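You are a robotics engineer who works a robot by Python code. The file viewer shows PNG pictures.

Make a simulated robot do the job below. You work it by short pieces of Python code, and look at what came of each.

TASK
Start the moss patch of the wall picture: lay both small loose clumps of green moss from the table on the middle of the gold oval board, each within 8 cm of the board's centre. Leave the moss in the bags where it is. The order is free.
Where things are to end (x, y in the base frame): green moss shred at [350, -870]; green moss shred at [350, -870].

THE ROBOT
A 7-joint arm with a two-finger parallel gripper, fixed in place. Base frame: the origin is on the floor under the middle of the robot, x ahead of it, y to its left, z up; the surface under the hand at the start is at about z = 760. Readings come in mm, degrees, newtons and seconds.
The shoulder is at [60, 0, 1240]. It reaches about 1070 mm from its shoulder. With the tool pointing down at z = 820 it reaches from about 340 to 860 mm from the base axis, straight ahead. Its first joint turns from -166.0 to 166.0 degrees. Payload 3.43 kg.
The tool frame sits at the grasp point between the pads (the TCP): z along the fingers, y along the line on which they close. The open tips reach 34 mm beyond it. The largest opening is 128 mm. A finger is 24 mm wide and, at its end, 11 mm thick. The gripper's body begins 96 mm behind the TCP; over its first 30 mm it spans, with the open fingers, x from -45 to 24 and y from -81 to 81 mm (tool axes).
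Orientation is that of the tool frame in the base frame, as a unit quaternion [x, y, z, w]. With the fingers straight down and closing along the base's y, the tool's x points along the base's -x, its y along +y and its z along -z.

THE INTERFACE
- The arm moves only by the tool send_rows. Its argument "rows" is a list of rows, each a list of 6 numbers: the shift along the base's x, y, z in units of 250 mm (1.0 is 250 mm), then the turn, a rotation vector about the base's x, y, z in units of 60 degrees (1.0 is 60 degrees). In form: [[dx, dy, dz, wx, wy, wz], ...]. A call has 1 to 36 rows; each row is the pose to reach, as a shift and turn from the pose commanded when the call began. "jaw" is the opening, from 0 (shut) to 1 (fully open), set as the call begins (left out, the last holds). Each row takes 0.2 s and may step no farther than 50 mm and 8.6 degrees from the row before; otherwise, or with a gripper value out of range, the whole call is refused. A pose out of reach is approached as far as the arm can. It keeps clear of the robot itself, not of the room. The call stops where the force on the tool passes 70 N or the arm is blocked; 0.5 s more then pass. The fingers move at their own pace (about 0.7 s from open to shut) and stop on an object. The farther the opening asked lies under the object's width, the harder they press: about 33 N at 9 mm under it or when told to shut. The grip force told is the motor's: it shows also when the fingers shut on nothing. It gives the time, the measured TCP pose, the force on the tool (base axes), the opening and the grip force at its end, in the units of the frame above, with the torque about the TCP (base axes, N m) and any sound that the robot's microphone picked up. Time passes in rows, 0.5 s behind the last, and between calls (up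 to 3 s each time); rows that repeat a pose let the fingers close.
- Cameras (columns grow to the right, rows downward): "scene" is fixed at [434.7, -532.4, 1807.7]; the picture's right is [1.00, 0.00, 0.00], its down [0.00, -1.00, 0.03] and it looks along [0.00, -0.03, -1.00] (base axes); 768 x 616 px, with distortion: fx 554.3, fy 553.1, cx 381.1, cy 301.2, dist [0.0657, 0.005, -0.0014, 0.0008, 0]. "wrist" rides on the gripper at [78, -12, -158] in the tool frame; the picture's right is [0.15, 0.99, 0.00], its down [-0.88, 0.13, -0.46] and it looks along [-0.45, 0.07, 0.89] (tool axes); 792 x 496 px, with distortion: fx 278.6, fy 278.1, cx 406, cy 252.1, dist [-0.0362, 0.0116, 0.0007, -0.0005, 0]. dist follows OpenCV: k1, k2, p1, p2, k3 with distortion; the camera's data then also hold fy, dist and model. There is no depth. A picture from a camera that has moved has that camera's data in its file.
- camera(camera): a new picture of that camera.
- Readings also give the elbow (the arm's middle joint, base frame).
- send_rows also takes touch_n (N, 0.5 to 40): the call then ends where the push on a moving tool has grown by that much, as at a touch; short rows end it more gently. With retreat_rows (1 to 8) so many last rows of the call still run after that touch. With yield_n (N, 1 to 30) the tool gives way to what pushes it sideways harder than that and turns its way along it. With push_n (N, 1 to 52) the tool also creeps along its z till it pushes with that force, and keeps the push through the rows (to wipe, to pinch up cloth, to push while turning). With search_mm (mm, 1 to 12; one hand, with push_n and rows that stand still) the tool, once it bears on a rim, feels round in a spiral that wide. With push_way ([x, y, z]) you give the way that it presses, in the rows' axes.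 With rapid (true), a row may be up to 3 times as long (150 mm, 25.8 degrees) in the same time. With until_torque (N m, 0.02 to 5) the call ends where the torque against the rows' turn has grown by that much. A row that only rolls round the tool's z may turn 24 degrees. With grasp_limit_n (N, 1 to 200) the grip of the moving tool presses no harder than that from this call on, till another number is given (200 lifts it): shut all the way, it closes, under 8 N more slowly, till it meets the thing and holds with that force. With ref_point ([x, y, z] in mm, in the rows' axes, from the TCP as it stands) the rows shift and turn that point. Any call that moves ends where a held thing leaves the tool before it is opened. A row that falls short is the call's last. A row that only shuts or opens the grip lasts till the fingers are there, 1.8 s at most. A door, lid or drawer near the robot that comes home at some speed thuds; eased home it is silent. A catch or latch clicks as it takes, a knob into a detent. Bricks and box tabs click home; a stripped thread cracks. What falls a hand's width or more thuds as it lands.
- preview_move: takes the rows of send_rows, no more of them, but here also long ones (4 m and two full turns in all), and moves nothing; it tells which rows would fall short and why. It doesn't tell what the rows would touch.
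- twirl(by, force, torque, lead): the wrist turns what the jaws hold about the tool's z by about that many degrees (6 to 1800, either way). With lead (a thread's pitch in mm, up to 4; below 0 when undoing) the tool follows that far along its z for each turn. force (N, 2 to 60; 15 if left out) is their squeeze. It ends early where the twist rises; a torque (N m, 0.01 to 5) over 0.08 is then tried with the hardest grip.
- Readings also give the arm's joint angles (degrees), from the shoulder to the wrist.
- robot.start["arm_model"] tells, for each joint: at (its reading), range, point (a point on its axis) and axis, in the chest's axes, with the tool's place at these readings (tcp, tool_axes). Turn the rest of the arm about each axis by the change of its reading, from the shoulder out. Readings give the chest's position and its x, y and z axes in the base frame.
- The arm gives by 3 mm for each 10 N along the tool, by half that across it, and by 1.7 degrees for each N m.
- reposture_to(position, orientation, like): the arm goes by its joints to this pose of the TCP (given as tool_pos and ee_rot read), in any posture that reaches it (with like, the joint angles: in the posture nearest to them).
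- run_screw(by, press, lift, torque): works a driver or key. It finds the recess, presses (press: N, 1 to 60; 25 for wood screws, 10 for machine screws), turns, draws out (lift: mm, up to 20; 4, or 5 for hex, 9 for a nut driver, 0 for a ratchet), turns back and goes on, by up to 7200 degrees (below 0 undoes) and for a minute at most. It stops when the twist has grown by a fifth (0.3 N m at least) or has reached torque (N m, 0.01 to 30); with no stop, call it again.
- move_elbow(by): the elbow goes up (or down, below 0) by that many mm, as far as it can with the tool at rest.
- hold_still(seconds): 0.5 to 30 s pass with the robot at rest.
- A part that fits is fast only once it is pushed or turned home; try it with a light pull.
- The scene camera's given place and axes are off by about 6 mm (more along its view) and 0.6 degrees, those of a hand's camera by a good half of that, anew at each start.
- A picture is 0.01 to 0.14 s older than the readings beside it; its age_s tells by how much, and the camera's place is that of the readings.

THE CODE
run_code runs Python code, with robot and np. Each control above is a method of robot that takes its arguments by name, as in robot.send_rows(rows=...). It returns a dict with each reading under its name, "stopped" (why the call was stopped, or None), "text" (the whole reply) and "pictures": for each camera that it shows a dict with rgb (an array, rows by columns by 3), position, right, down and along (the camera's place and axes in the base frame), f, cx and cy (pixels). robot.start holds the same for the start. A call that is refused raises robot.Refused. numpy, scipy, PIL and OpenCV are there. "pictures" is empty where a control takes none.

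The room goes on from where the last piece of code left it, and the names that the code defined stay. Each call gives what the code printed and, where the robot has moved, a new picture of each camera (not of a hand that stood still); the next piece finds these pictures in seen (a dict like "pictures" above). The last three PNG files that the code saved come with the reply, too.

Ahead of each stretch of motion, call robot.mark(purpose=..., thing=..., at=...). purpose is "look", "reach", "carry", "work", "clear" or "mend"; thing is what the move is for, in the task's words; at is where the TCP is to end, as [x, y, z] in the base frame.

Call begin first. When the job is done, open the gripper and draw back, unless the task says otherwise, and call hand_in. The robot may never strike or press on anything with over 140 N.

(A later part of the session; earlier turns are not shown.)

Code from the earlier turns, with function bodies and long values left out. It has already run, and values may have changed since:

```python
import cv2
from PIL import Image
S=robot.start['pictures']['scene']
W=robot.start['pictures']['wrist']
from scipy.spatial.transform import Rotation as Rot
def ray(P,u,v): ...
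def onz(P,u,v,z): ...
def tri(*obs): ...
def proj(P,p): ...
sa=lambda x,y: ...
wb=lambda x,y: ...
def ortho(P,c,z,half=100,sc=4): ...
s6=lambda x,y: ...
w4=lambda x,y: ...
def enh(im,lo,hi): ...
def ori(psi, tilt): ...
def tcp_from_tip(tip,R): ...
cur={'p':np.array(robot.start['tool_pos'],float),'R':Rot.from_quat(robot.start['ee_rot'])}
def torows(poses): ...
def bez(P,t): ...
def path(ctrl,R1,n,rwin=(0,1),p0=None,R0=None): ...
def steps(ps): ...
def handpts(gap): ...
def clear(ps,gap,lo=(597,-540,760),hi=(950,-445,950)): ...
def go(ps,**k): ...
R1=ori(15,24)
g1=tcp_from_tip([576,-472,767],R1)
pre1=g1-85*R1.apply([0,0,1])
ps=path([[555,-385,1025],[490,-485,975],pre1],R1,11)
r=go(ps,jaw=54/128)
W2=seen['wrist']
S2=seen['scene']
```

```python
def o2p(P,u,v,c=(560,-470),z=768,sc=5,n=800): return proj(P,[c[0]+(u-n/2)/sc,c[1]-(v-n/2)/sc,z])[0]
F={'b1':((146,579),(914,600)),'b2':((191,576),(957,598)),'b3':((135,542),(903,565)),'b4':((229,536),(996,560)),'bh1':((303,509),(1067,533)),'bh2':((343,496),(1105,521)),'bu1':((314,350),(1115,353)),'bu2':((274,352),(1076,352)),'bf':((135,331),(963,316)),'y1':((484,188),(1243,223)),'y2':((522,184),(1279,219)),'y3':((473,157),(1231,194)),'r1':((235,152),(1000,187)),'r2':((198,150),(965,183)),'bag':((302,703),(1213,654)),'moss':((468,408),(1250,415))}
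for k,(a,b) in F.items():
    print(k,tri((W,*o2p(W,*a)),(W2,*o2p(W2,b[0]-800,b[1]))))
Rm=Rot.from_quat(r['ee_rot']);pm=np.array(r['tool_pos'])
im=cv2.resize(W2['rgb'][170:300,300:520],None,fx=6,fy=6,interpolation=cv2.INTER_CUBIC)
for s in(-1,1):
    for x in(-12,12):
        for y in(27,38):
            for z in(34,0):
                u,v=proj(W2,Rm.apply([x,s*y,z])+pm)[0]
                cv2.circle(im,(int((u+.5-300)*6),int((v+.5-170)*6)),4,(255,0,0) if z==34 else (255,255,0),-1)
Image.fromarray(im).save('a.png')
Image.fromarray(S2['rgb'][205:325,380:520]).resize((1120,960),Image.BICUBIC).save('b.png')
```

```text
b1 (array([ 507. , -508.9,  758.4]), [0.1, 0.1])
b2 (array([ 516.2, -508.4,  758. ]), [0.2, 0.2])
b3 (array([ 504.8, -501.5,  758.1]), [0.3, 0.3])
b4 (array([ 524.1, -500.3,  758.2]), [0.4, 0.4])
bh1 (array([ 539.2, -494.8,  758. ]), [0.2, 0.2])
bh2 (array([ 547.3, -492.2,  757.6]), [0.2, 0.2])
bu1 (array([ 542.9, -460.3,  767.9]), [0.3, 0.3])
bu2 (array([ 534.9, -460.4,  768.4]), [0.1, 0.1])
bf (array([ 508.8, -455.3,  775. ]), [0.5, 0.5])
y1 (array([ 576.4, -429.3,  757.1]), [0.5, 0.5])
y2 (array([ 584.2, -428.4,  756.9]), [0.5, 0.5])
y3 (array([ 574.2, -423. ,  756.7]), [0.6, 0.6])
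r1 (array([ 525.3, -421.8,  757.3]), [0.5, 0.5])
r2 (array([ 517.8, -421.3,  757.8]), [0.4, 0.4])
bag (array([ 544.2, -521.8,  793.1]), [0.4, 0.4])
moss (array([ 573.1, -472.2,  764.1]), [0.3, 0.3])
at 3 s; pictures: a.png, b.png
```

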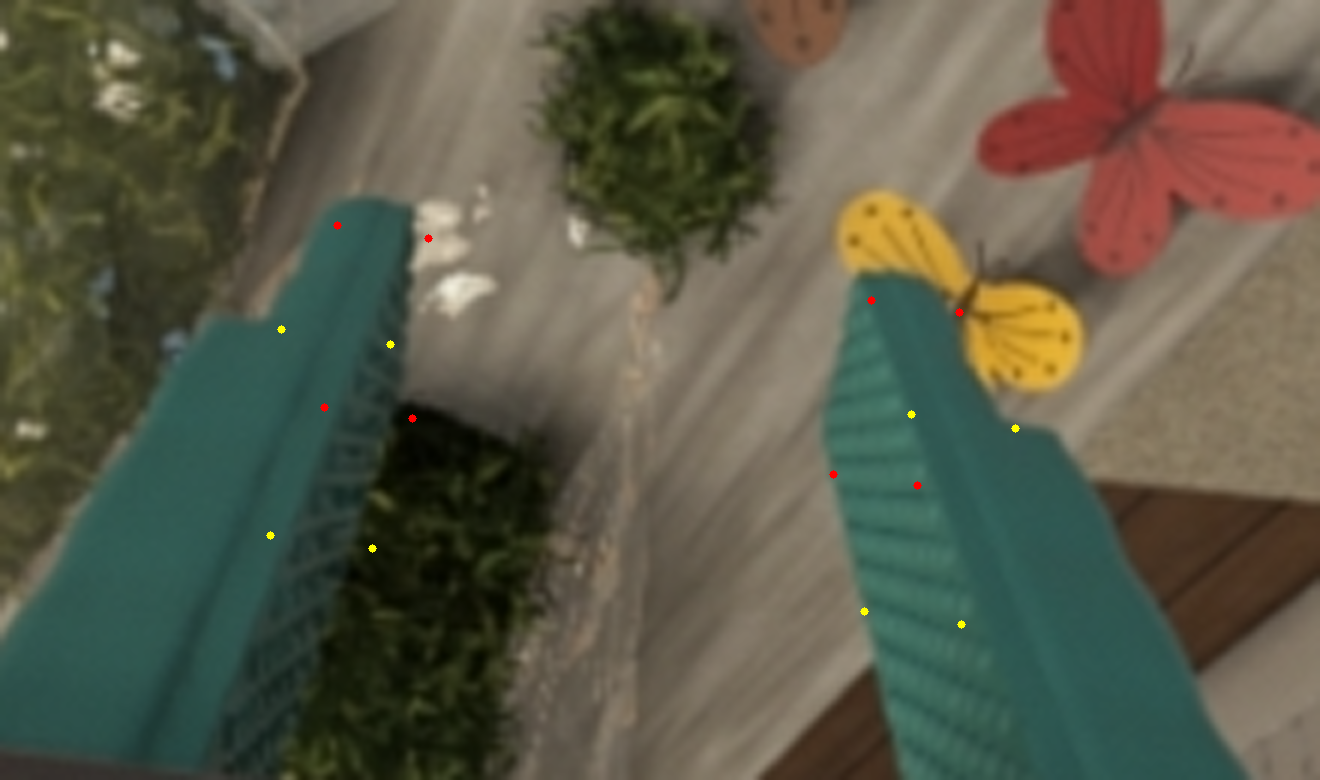

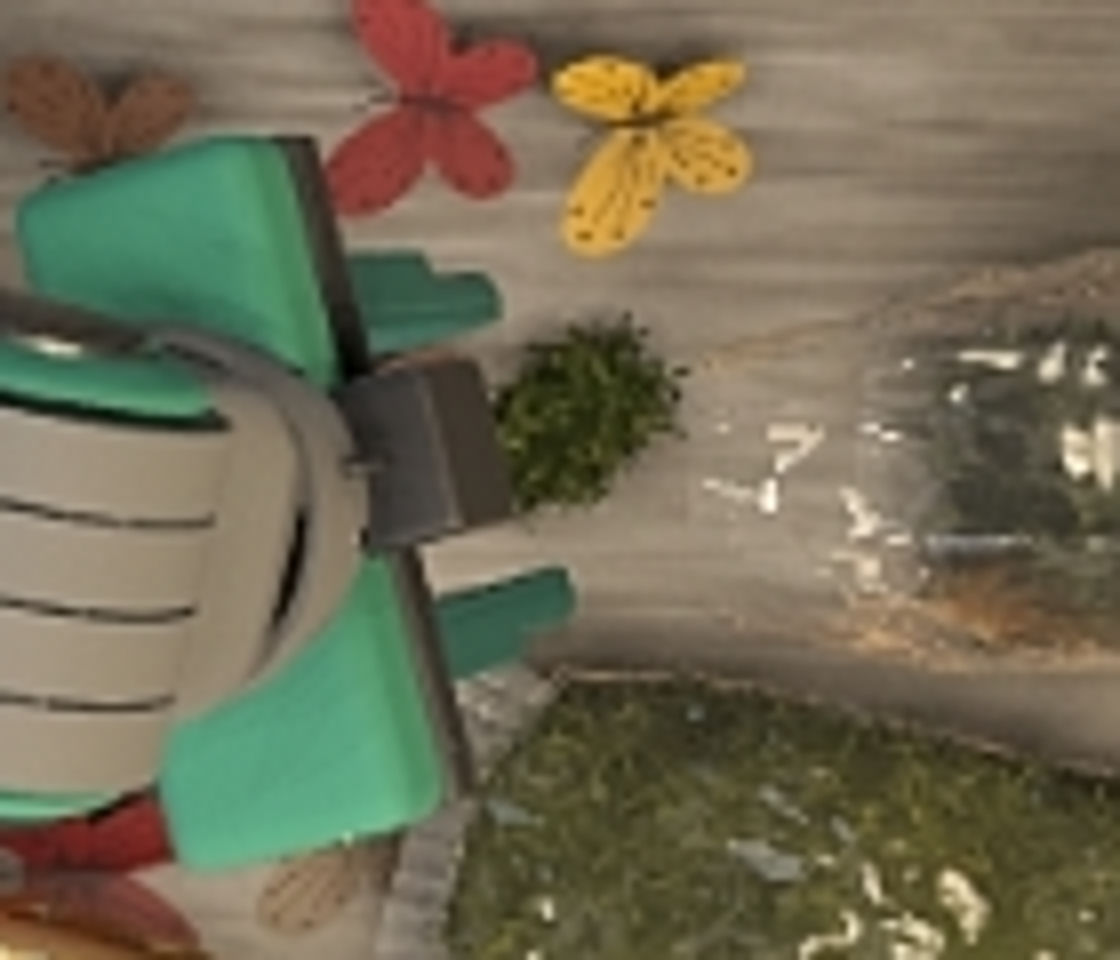

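```python
def crop(P,u,v,h=20,s=12):
    im=cv2.resize(P['rgb'][v-h:v+h,u-h:u+h],None,fx=s,fy=s,interpolation=cv2.INTER_CUBIC)
    im=enh(im,10,190)
    for k in range(0,2*h,5):
        cv2.putText(im,str(u-h+k),(k*s,12),0,0.4,(255,255,0),1);cv2.line(im,(k*s+s//2,14),(k*s+s//2,22),(255,255,0),1)
        cv2.putText(im,str(v-h+k),(0,k*s+s//2+4),0,0.4,(255,255,0),1)
    return im
Image.fromarray(np.vstack([np.hstack([crop(W,310,210),crop(W,495,235)]),np.hstack([crop(W2,360,215),crop(W2,445,230)])])).save('a.png')
R0m=Rot.from_quat(robot.start['ee_rot']);p0m=np.array(robot.start['tool_pos'])
for P,R,p,h in((W,R0m,p0m,63.9),(W2,Rm,pm,27.05)):
    for s in(-1,1):
        print([proj(P,R.apply([x,s*h,34])+p)[0].round(1) for x in(12,-12)])
```

```text
[array([323.2, 199.2]), array([322.7, 230.1])]
[array([497.2, 223.6]), array([488.2, 252. ])]
[array([370.9, 209.2]), array([368.1, 239.3])]
[array([444.9, 219.5]), array([438.4, 248.6])]
at 3 s; pictures: a.png
```

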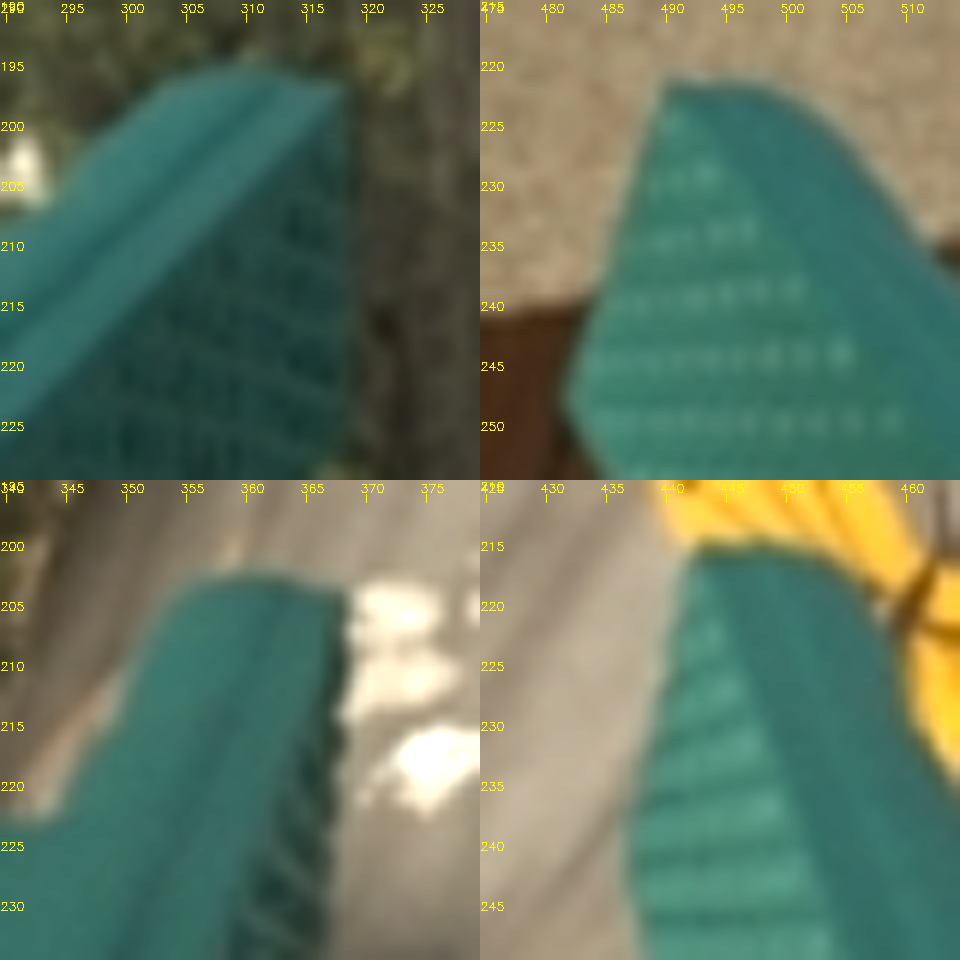

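```python
for P,R,p in((W,R0m,p0m),(W2,Rm,pm)):
    print(R.inv().apply(P['position']-p).round(1),R.inv().apply([P['right'],P['down'],P['along']]).round(4).tolist())
rr=robot.camera(camera='wrist'); W2b=rr['pictures']['wrist']; print(rr['text']); print(W2b['position'],W2b['along'],W2['along'])
print(np.abs(W2b['rgb'].astype(int)-W2['rgb']).mean())
g=lambda P:cv2.cvtColor(P['rgb'][60:200,380:540],cv2.COLOR_RGB2GRAY).astype(np.float32)
print(cv2.phaseCorrelate(g(W2),g(W2b)))
```

```text
[  76.4  -14.6 -158.5] [[0.1462, 0.9892, -0.0032], [-0.8802, 0.1286, -0.4571], [-0.4517, 0.0696, 0.8894]]
[  78.2  -10.7 -157.8] [[0.1441, 0.9896, 0.003], [-0.8816, 0.1298, -0.4539], [-0.4496, 0.0627, 0.891]]
taken
[ 404.2 -532.8  987.5] [ 0.7282  0.2652 -0.6319] [ 0.7282  0.2652 -0.6319]
10.545185558542414
((0.007910208578692846, -0.02390289121620981), 0.9779925122857094)
at 3 s; pictures: none, as the robot has not moved
```

```python
from scipy.optimize import least_squares
A0=np.array([[0.1455,0.9894,0.0],[-0.881,0.1295,-0.4555],[-0.4507,0.0663,0.8902]])
u_,_,vt=np.linalg.svd(A0);A0=u_@vt
c0=np.array([78,-12,-158.])
def corr(P,x):
    A=np.array([P['right'],P['down'],P['along']]);Q=dict(P)
    Q['position']=np.array(P['position'])+x[:3]@A
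    A2=Rot.from_rotvec(x[3:6],degrees=True).as_matrix()@A
    Q['right'],Q['down'],Q['along']=A2;return Q
T=dict(W);T['position']=c0;T['right'],T['down'],T['along']=A0
tips=[([12,-63.9,34],(318.5,197)),([12,63.9,34],(490,221.3)),([-12,63.9,34],(481.3,247.5)),([12,-27.05,34],(368.3,204)),([12,27.05,34],(442,215)),([-12,27.05,34],(436.3,243))]
for p,uv in tips: print(np.array(uv)-proj(T,p)[0])
def res(x):
    Q=corr(T,x);o=[]
    for p,uv in tips:o+=list((proj(Q,p)[0]-uv)/1.0)
    return np.r_[o,x[:3]/2.5,x[3:6]/0.3]
xc=least_squares(res,np.zeros(6)).x;print(xc,res(xc).round(1))
Wc,W2c=corr(W,xc),corr(W2,xc)
for k,(a,b) in F.items():
    print(k,tri((Wc,*o2p(W,*a)),(W2c,*o2p(W2,b[0]-800,b[1]))))
```

```text
[-1.76163152 -4.52947391]
[-4.29877563 -4.58205887]
[-4.20880585 -6.72409863]
[-3.5678842  -4.62120449]
[-3.7230157  -3.95963987]
[-2.91161499 -5.04523569]
[ 1.91757109  3.14759388 -2.49749253  0.1886388  -0.10622094 -0.11352991] [-0.5  0.   0.1 -0.4  0.3  1.7  0.7 -0.   0.1 -0.9 -0.5  0.1  0.8  1.3
 -1.   0.6 -0.4 -0.4]
b1 (array([ 508.7, -505.9,  758.7]), [0.2, 0.2])
b2 (array([ 517.9, -505.4,  758.4]), [0.2, 0.2])
b3 (array([ 506.4, -498.4,  758.5]), [0.2, 0.2])
b4 (array([ 525.9, -497.2,  758.8]), [0.0, 0.0])
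bh1 (array([ 541.1, -491.6,  758.8]), [0.1, 0.1])
bh2 (array([ 549.3, -489. ,  758.6]), [0.1, 0.1])
bu1 (array([ 544.8, -456.8,  769.3]), [0.2, 0.2])
bu2 (array([ 536.7, -457. ,  769.7]), [0.4, 0.4])
bf (array([ 510.5, -451.8,  776.1]), [0.1, 0.1])
y1 (array([ 578.5, -425.6,  759. ]), [0.0, 0.0])
y2 (array([ 586.3, -424.7,  758.9]), [0.1, 0.1])
y3 (array([ 576.3, -419.2,  758.6]), [0.0, 0.0])
r1 (array([ 527.1, -418. ,  758.8]), [0.2, 0.2])
r2 (array([ 519.5, -417.5,  759.2]), [0.3, 0.3])
bag (array([ 546.2, -519. ,  794.2]), [0.3, 0.3])
moss (array([ 575.3, -468.8,  765.7]), [0.7, 0.7])
at 3 s; pictures: none, as the robot has not moved
```

```python
def foot(im,c,sc,tip,R,gap,col=(255,0,0)):
    n=im.shape[0];p=tcp_from_tip(tip,R)
    for s in(-1,1):
        for z,cc in((34,col),(19,(255,160,0))):
            q=np.array([R.apply([x,s*y,z])+p for x,y in((-12,gap/2),(12,gap/2),(12,gap/2+11),(-12,gap/2+11))])
            uv=np.c_[(q[:,0]-c[0])*sc+n/2,-(q[:,1]-c[1])*sc+n/2].astype(np.int32)
            cv2.polylines(im,[uv],True,cc,1)
    return im
c=(570,-470)
R1=ori(15,23);tip1=[577,-468.5,764.5]
Image.fromarray(np.hstack([foot(ortho(P,c,765,65,6),c,6,tip1,R1,54) for P in(Wc,W2c)])).save('a.png')
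g1=tcp_from_tip(tip1,R1)
q=R1.apply(handpts(54))+g1
for row in q[q[:,0]>585]:print(row.round())
```

```text
[ 590. -493.  781.]
[ 595. -492.  769.]
[ 588. -508.  793.]
[ 593. -507.  781.]
[ 598. -505.  769.]
[ 589. -549.  902.]
[ 586. -550.  948.]
at 3 s; pictures: a.png
```

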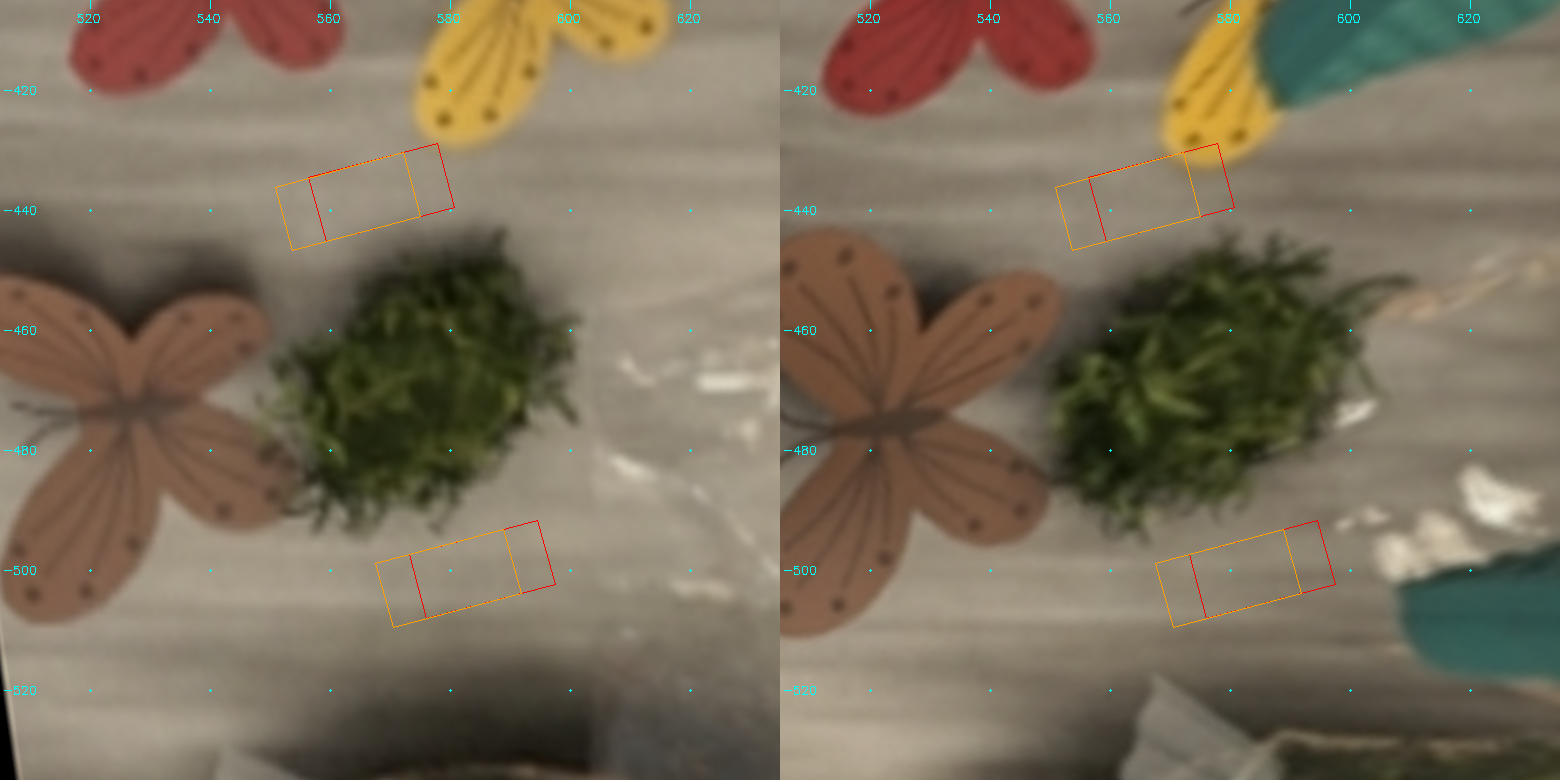

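```python
cur['p']=cur['p']+np.array([2,-1.5,-0.2])
R1=ori(17,23);tip1=[576.5,-469,764.7];g1=tcp_from_tip(tip1,R1)
robot.mark(purpose='reach',thing='green moss clump beside the bags',at=list(map(float,g1)))
z1=R1.apply([0,0,1])
r=go(path([g1-10*z1],R1,6))
r=go([(g1-5*z1,R1),(g1,R1)],touch_n=3)
print(g1)
```

```text
time_s: 4.1
tool_pos: [559.4, -474.7, 804.7]
ee_rot: [-0.145, 0.969, 0.029, 0.197]
ft_force: [0.0, 0.2, -0.2]
wrist_torque: [-0.01, -0.01, 0.01]
finger_gap: 54.1
gripper_force: 0.0
joint angles: [89.8, 57.9, -76.6, 80.8, 68.2, -76.6, -32.4]
elbow: [101.1, -372.0, 1016.9]
joints allow a turn about the tool's z of: [220.0, -140.0]
chest position: [59.9, 0.9, 1240.1]
chest axes: [[1.0, 0.0, 0.0001], [0.0, 1.0, 0.0001], [-0.0001, -0.0001, 1.0]]
time_s: 5.0
tool_pos: [563.5, -472.7, 795.1]
ee_rot: [-0.145, 0.969, 0.029, 0.197]
ft_force: [0.9, -0.1, 0.3]
wrist_torque: [-0.06, -0.05, -0.01]
finger_gap: 54.2
gripper_force: 0.3
joint angles: [89.2, 57.3, -76.7, 80.0, 67.7, -75.9, -32.8]
elbow: [102.7, -368.3, 1013.1]
joints allow a turn about the tool's z of: [220.0, -140.0]
chest position: [59.9, 0.9, 1240.1]
chest axes: [[1.0, 0.0, 0.0001], [0.0, 1.0, 0.0001], [-0.0001, -0.0001, 1.0]]
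[ 563.79562676 -472.88411669  795.99716502]
at 5 s; pictures: scene, wrist
```

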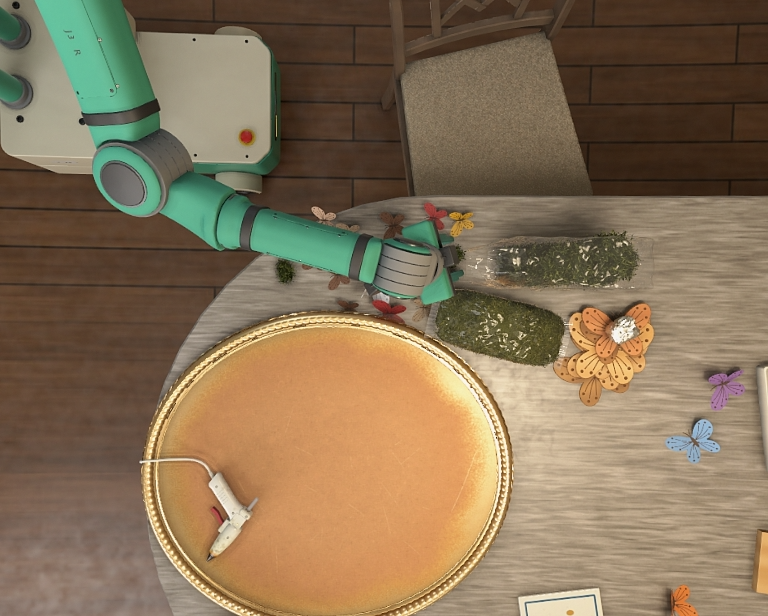

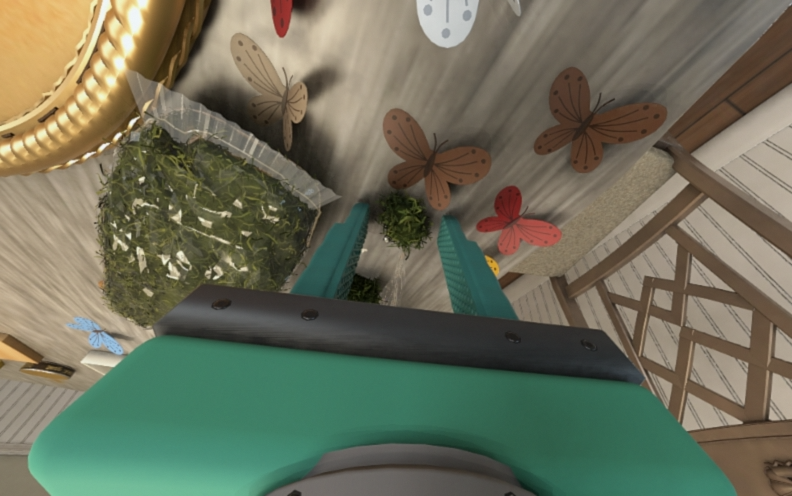

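```python
W3=seen['wrist']
robot.mark(purpose='reach',thing='green moss clump beside the bags',at=list(map(float,g1)))
r=go([(cur['p'],cur['R'])],jaw=0,grasp_limit_n=10)
W4=r['pictures'].get('wrist') or robot.camera(camera='wrist')['pictures']['wrist']
z=lambda P:cv2.resize(P['rgb'][150:290,340:480],None,fx=5,fy=5,interpolation=cv2.INTER_CUBIC)
Image.fromarray(np.hstack([z(W3),z(W4)])).save('a.png')
```

```text
time_s: 8.6
tool_pos: [563.3, -472.9, 795.1]
ee_rot: [-0.145, 0.969, 0.03, 0.197]
ft_force: [0.3, 0.6, 0.5]
mean force: [0.15, -0.03, 0.7]
wrist_torque: [-0.01, -0.04, 0.01]
finger_gap: 2.4
gripper_force: 9.5
joint angles: [89.2, 57.3, -76.6, 79.8, 67.8, -76.1, -32.8]
elbow: [105.2, -371.7, 1015.8]
joints allow a turn about the tool's z of: [220.0, -140.0]
chest position: [59.9, 0.9, 1240.1]
chest axes: [[1.0, 0.0, 0.0001], [0.0, 1.0, 0.0001], [-0.0001, -0.0001, 1.0]]
at 9 s; pictures: scene, wrist, a.png
```

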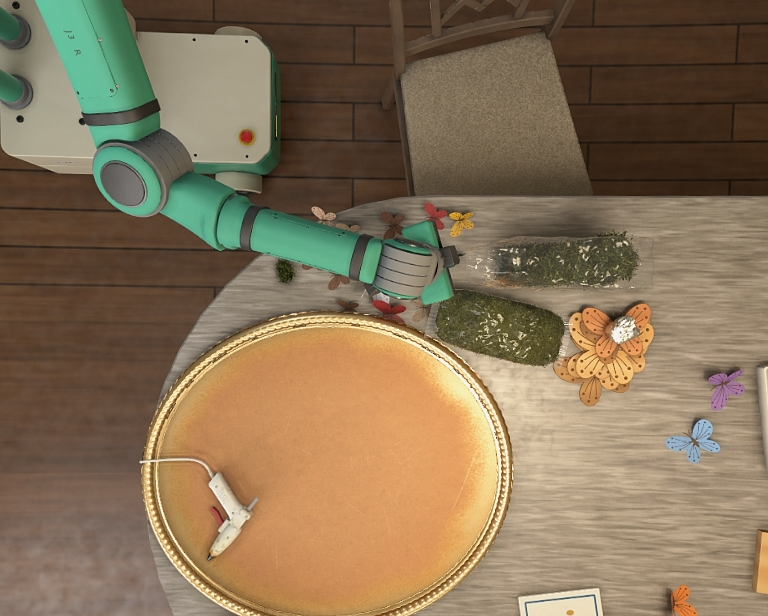

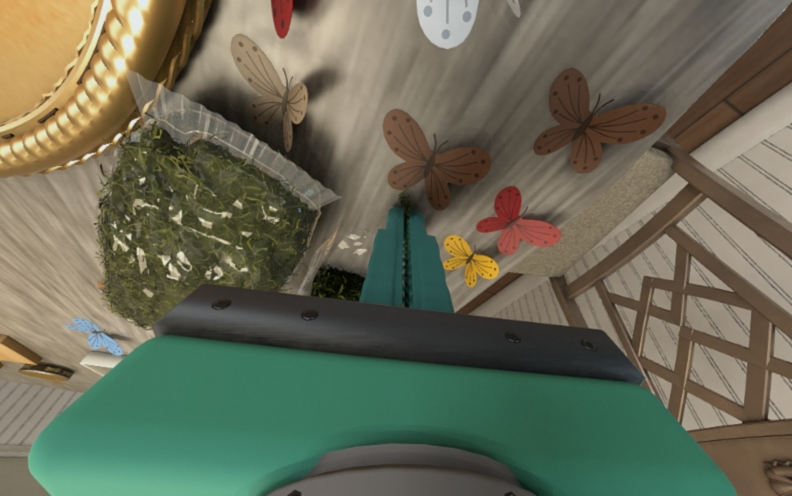

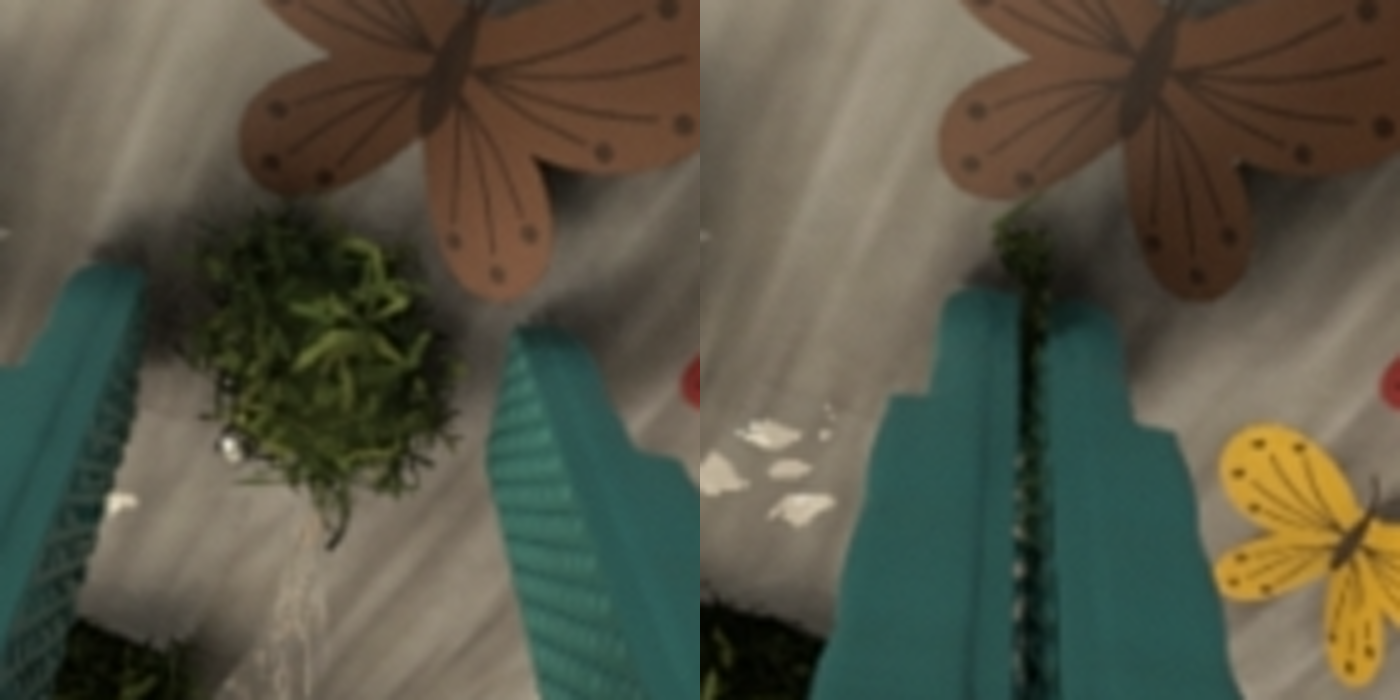

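```python
W3c=corr(W3,xc)
rows=[]
for zz in(765,780,795):
    rows.append(np.hstack([ortho(P,(520,-720),zz,120,2) for P in(Wc,W2c,W3c)]))
Image.fromarray(np.vstack(rows)).save('a.png')
Image.fromarray(np.hstack([cv2.resize(P['rgb'][0:190,0:310],None,fx=2.5,fy=2.5,interpolation=cv2.INTER_CUBIC) for P in (W,W2)])).save('b.png')
```

```text
at 9 s; pictures: a.png, b.png
```

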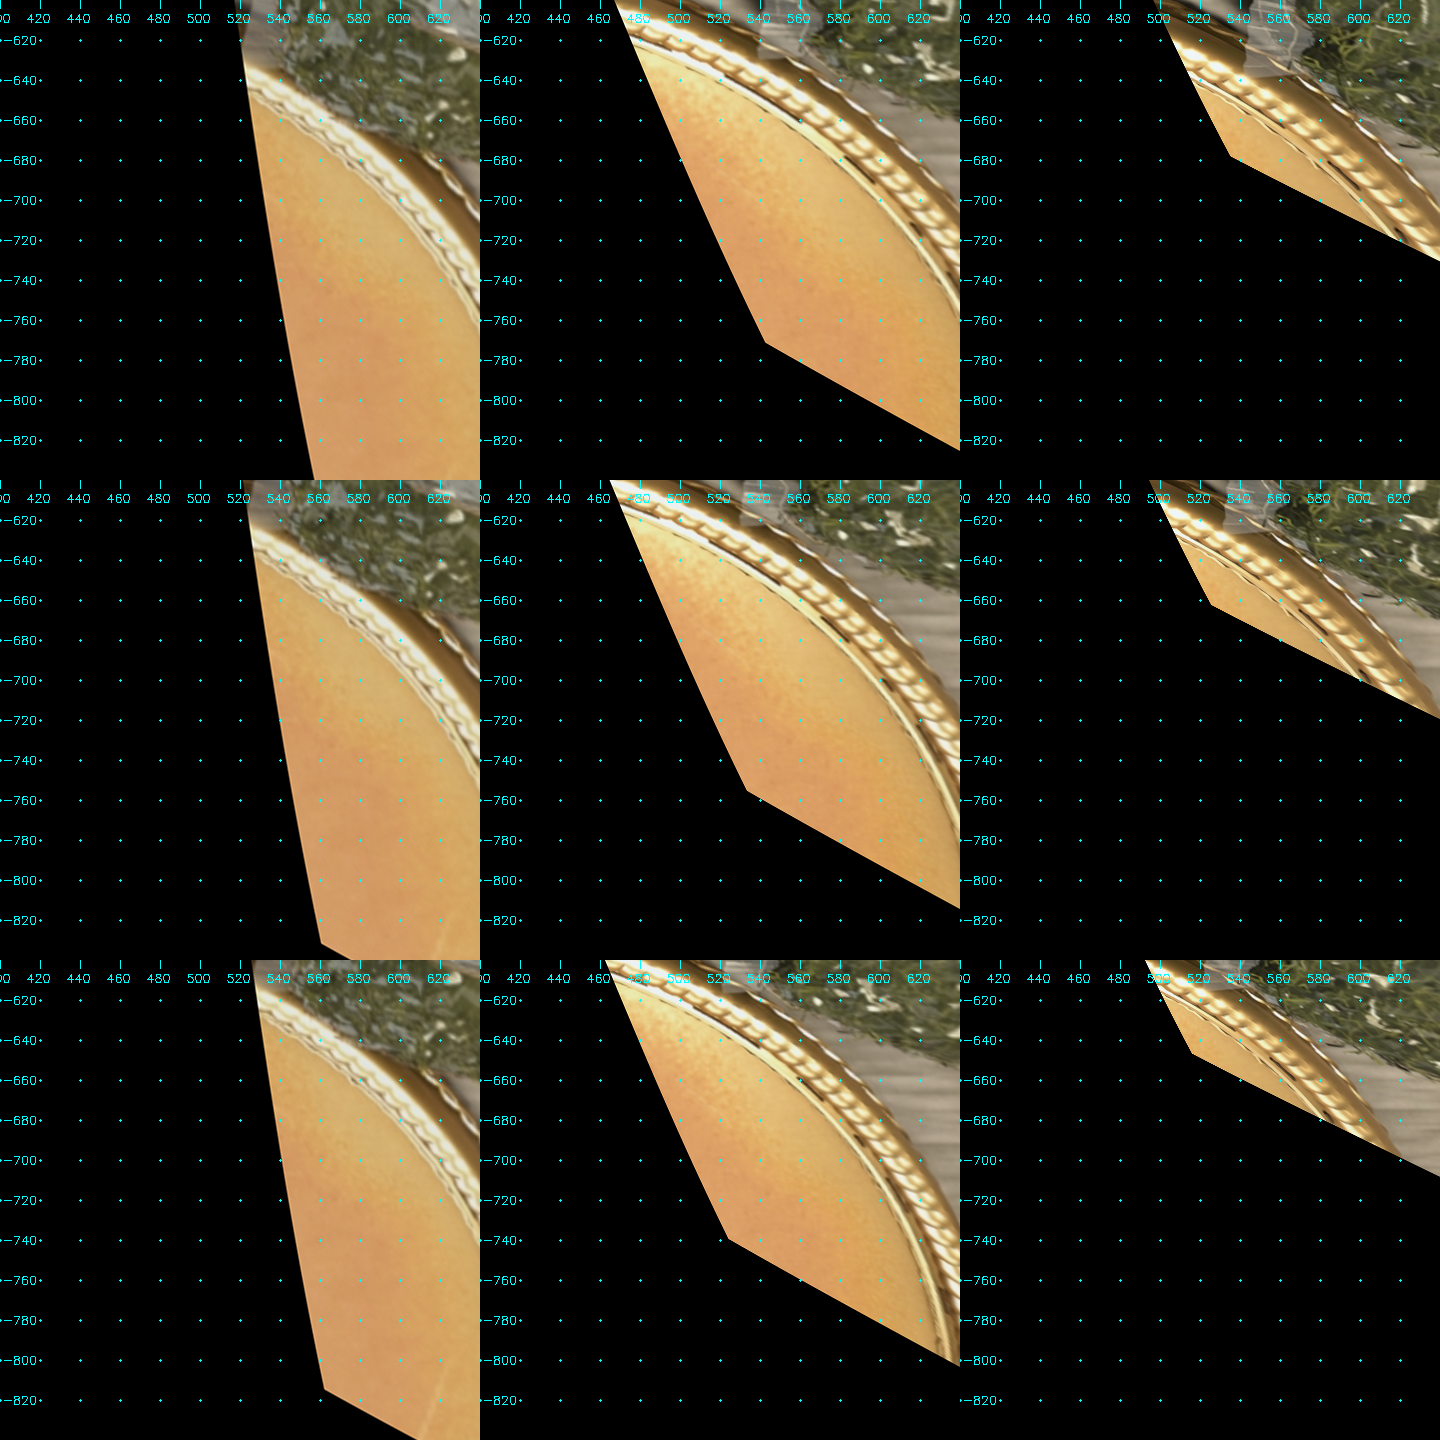

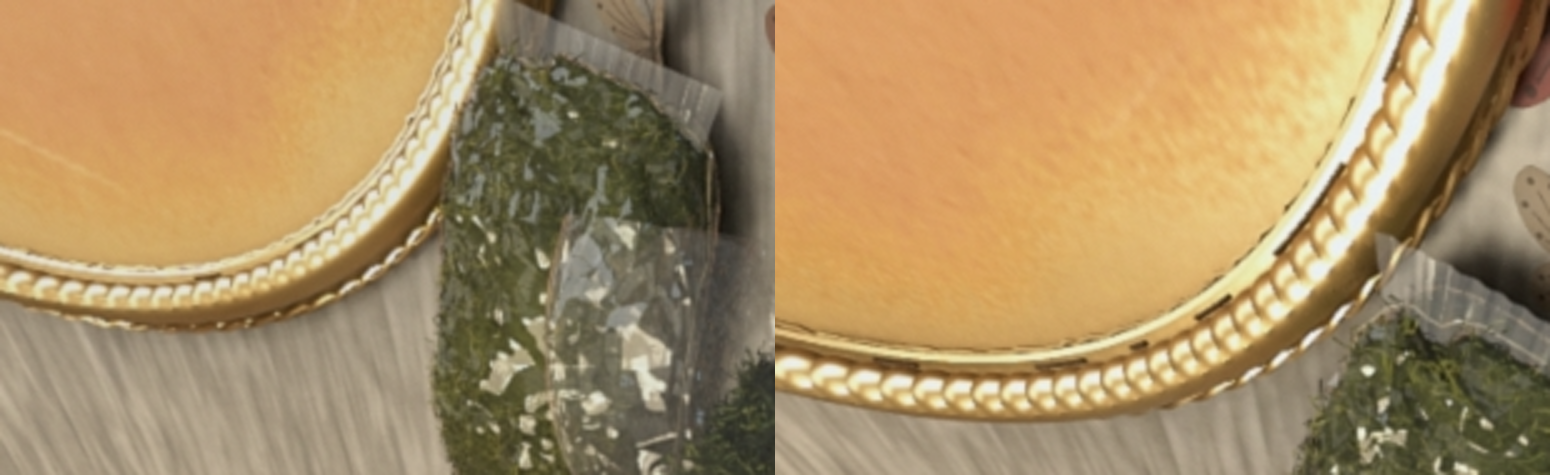

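```python
Rb=ori(-70,28); tipb=np.array([376,-856,775.])
b1=tcp_from_tip(tipb,Rb); hb=b1+[0,0,30]
ps=path([g1-120*z1,[440,-560,960],[375,-830,930],hb],Rb,18,rwin=(0.18,0.95))
print(steps(ps),clear(ps,4),clear(ps,4,lo=(540,-680,760),hi=(780,-520,850)))
print(np.array([p+34*R.apply([0,0,1]) for p,R in ps]).round())
print(robot.preview_move(rows=torows(ps+[(b1-[0,0,8],Rb)]))['text'])
```

```text
(np.float64(44.17947468686093), 9.82504957178607) [  7.  11.  19.  32.  48.  68.  91. 116. 150. 166. 188. 215. 232. 243.
 241. 238. 237. 237.] [ 22.  22.  20.  16.   9.  18.  45.  66.  83.  96. 112. 139. 167. 164.
 158. 153. 149. 148.]
[[ 575. -469.  768.]
 [ 570. -471.  779.]
 [ 562. -475.  795.]
 [ 550. -483.  816.]
 [ 534. -498.  839.]
 [ 515. -522.  859.]
 [ 495. -555.  876.]
 [ 475. -593.  886.]
 [ 456. -635.  891.]
 [ 439. -678.  891.]
 [ 423. -720.  886.]
 [ 409. -759.  878.]
 [ 397. -794.  866.]
 [ 388. -821.  851.]
 [ 381. -841.  835.]
 [ 378. -852.  820.]
 [ 376. -855.  809.]
 [ 376. -856.  805.]]
every row is in reach
at 9 s; pictures: scene, wrist
```

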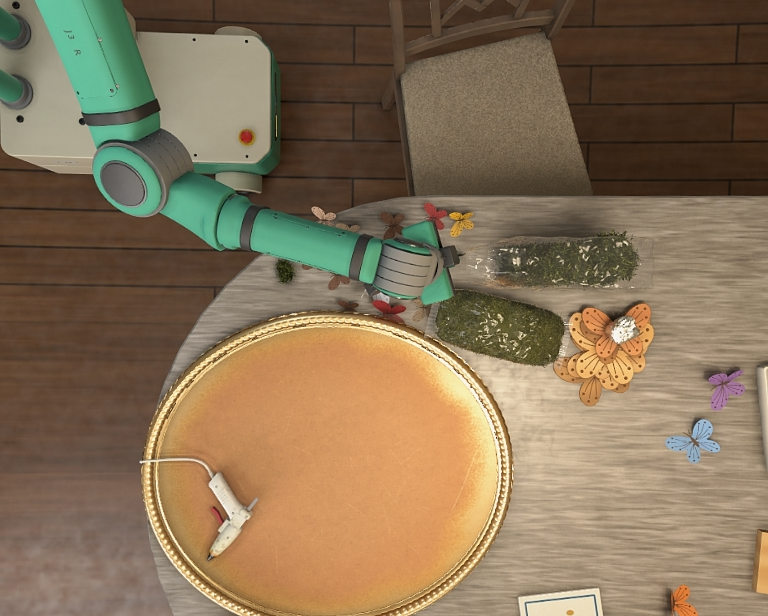

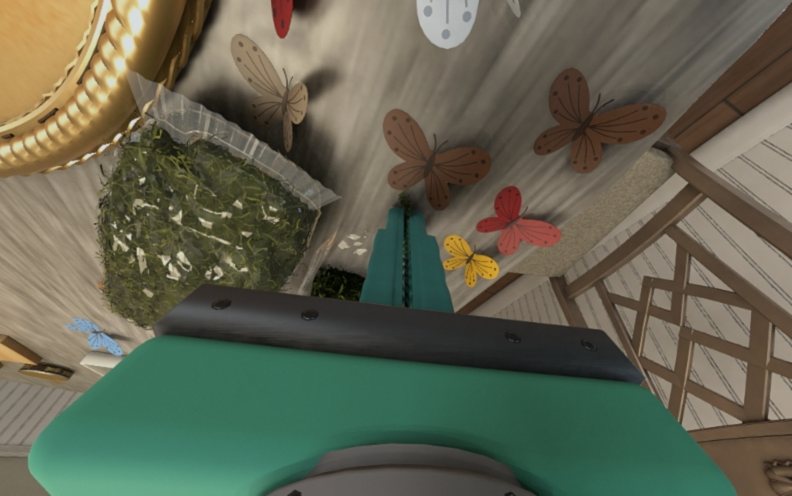

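```python
ps=path([g1-125*z1,[440,-555,960],[375,-830,930],hb],Rb,20,rwin=(0.14,0.97))
print(steps(ps),clear(ps,4))
robot.mark(purpose='carry',thing='first green moss clump to the middle of the gold oval board',at=list(map(float,b1)))
r=go(ps)
```

```text
(np.float64(39.96164880159828), 8.208091238300158) [  6.  10.  17.  26.  40.  56.  76.  95. 119. 151. 164. 182. 206. 226.
 240. 244. 243. 239. 237. 237.]
time_s: 12.9
tool_pos: [368.5, -841.1, 834.6]
ee_rot: [0.556, 0.796, -0.139, 0.197]
ft_force: [0.6, 0.7, 0.1]
wrist_torque: [0.01, -0.01, 0.01]
finger_gap: 2.3
gripper_force: 9.0
joint angles: [86.7, 67.5, -62.8, 39.4, 46.0, -61.9, 20.0]
elbow: [122.3, -407.2, 1090.4]
joints allow a turn about the tool's z of: [160.0, -200.0]
chest position: [59.9, 0.8, 1240.1]
chest axes: [[1.0, 0.0, 0.0001], [0.0, 1.0, 0.0002], [-0.0001, -0.0002, 1.0]]
at 13 s; pictures: scene, wrist
```

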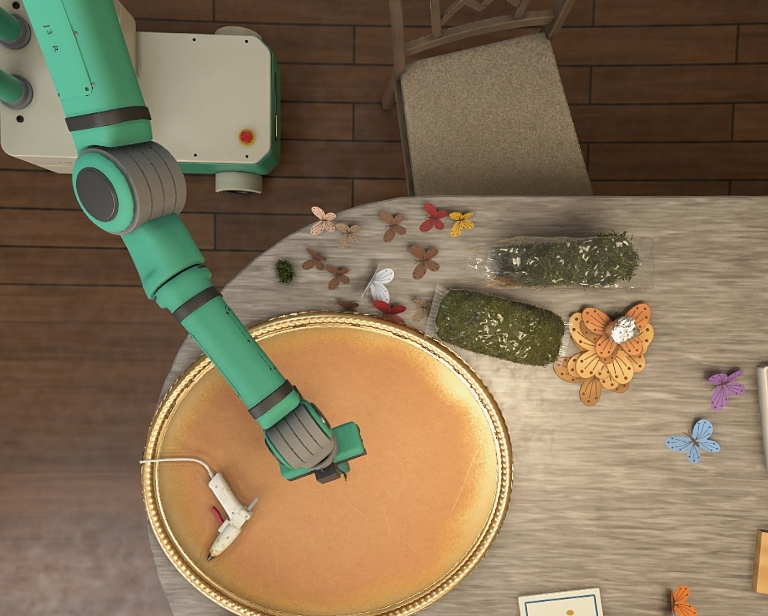

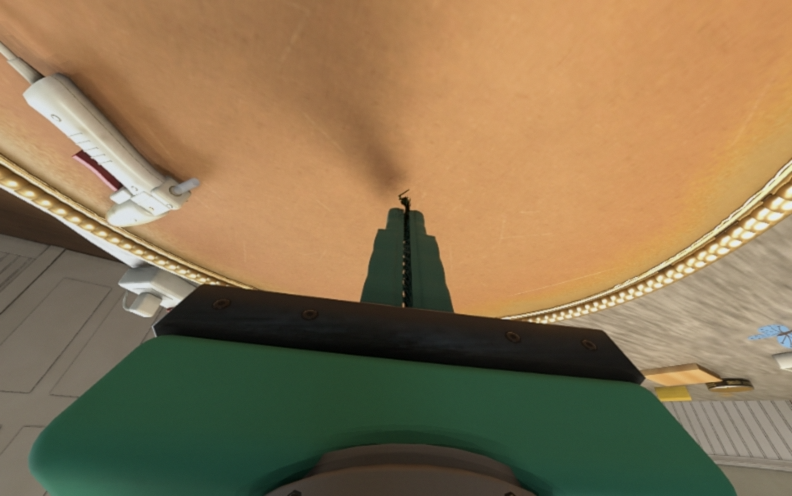

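```python
W5=seen['wrist'];W5c=corr(W5,xc);S5=seen['scene']
def hp(im):
    g=im.astype(np.float32)[...,2]+im.astype(np.float32)[...,1]
    return cv2.GaussianBlur(g,(0,0),1.5)-cv2.GaussianBlur(g,(0,0),8)
def orth2(P,x0,x1,y0,y1,z,sc=2):
    X,Y=np.meshgrid(np.arange(x0,x1,1/sc),np.arange(y1,y0,-1/sc))
    uv=proj(P,np.c_[X.ravel(),Y.ravel(),np.full(X.size,z)]).astype(np.float32).reshape(*X.shape,2)
    return cv2.remap(P['rgb'],uv[...,0],uv[...,1],cv2.INTER_CUBIC)
for zz in range(760,796,3):
    o=[]
    for A,box in((Wc,(570,640,-850,-780)),(W2c,(550,610,-790,-730))):
        a=hp(orth2(A,*box,zz))[16:-16,16:-16];b=hp(orth2(W5c,*box,zz))[16:-16,16:-16]
        o.append(round(float(np.corrcoef(a.ravel(),b.ravel())[0,1]),2))
    print(zz,o)
Image.fromarray(np.vstack([np.hstack([ortho(P,(600,-800),zz,100,2) for P in(Wc,W2c,W5c)]) for zz in(768,780)])).save('a.png')
```

```text
760 [-0.09, 0.18]
763 [0.01, 0.03]
766 [0.15, 0.01]
769 [-0.03, 0.0]
772 [-0.11, 0.1]
775 [-0.06, -0.02]
778 [-0.05, -0.03]
781 [0.02, 0.03]
784 [-0.01, 0.0]
787 [0.0, 0.01]
790 [0.0, -0.01]
793 [-0.01, -0.0]
at 13 s; pictures: a.png
```

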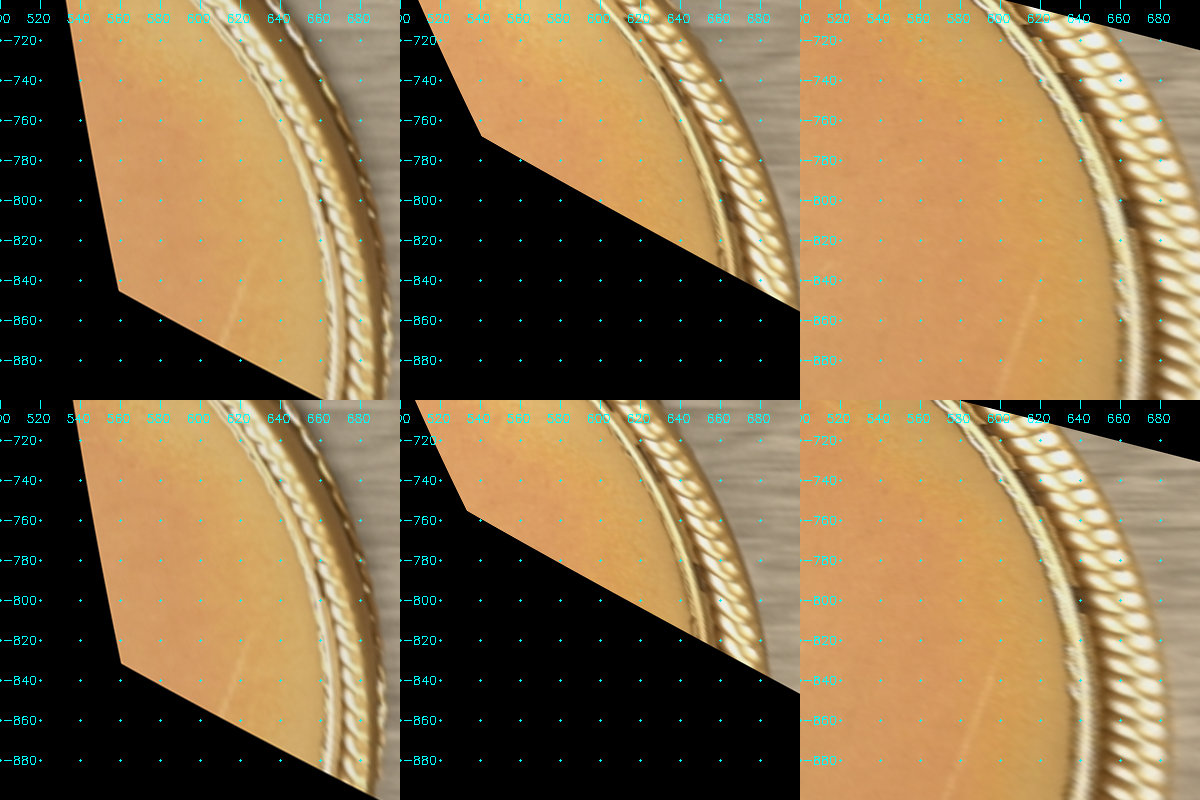

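```python
b1=tcp_from_tip([376,-856,772],Rb)
robot.mark(purpose='carry',thing='first green moss clump onto the gold oval board',at=list(map(float,b1)))
r=go([(cur['p']+(b1-cur['p'])*s,Rb) for s in np.linspace(0,1,8)[1:]],touch_n=2.5)
```

```text
time_s: 15.2
tool_pos: [369.5, -841.3, 804.5]
ee_rot: [0.555, 0.796, -0.138, 0.198]
ft_force: [-0.4, -0.2, 0.4]
wrist_torque: [0.03, 0.0, -0.01]
finger_gap: 2.3
gripper_force: 9.1
joint angles: [84.7, 66.3, -62.0, 34.8, 45.7, -58.3, 18.2]
elbow: [135.1, -401.8, 1080.3]
joints allow a turn about the tool's z of: [160.0, -190.0]
chest position: [59.9, 0.9, 1240.2]
chest axes: [[1.0, 0.0, 0.0001], [0.0, 1.0, 0.0001], [-0.0001, -0.0001, 1.0]]
stopped in row 7: the force on the tool changed by as much as was asked; the commanded pose now lies on the row's line, as far along as the tool got
at 15 s; pictures: scene, wrist
```

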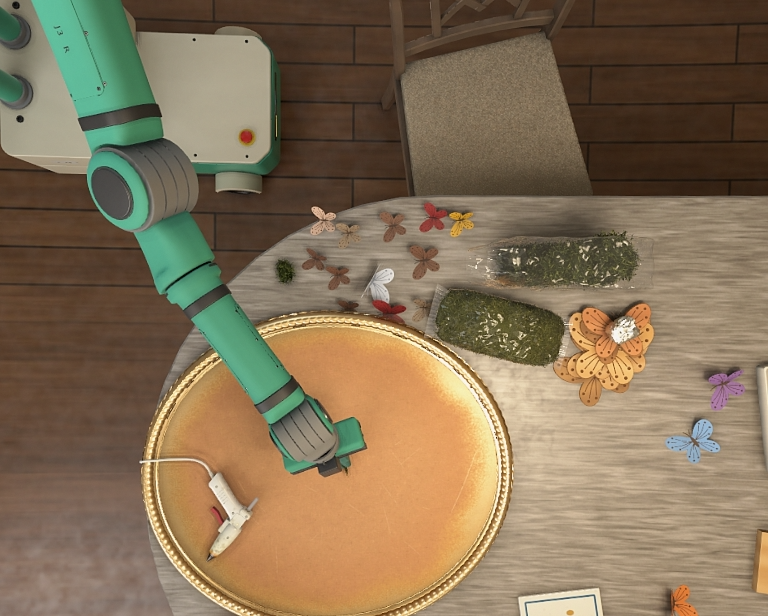

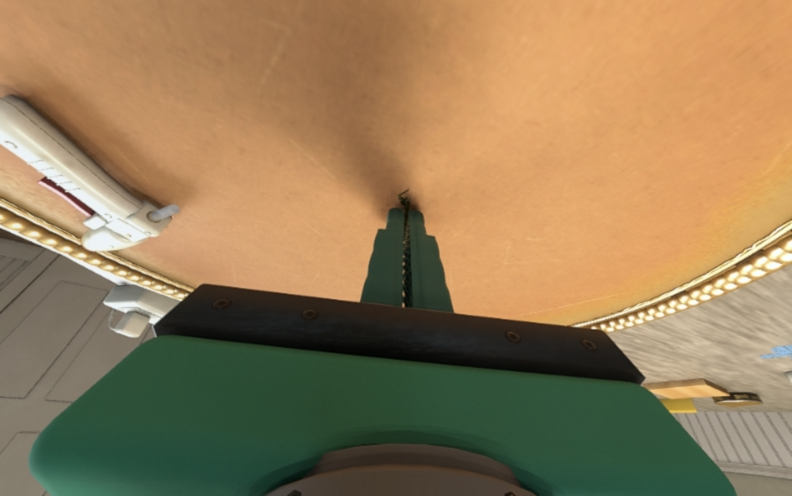

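```python
cur['p']=np.array([b1[0],b1[1],r['tool_pos'][2]+0.3]);cur['R']=Rb
robot.mark(purpose='clear',thing='first green moss clump',at=list(map(float,cur['p'])))
r=go([(cur['p'],cur['R'])],jaw=54/128)
# scene camera offset from the points already triangulated
print(onz(S,*sa(1010,335),766),onz(S,*sa(175,405),766))
Image.fromarray(ortho(S,(265,-505),766,80,5)).save('a.png')
```

```text
time_s: 15.9
tool_pos: [369.8, -841.2, 804.5]
ee_rot: [0.555, 0.796, -0.138, 0.198]
ft_force: [0.7, 1.9, 0.0]
mean force: [-0.37, 0.16, 1.01]
wrist_torque: [0.0, -0.01, 0.03]
finger_gap: 53.2
gripper_force: 0.0
joint angles: [84.7, 66.4, -62.0, 34.7, 45.7, -58.3, 18.1]
elbow: [135.1, -401.8, 1080.3]
joints allow a turn about the tool's z of: [160.0, -190.0]
chest position: [59.9, 0.9, 1240.1]
chest axes: [[1.0, 0.0, 0.0001], [0.0, 1.0, 0.0001], [-0.0001, -0.0001, 1.0]]
[ 567.32256815 -478.6433987   766.        ] [ 254.58091227 -504.91307861  766.        ]
at 16 s; pictures: scene, wrist, a.png
```

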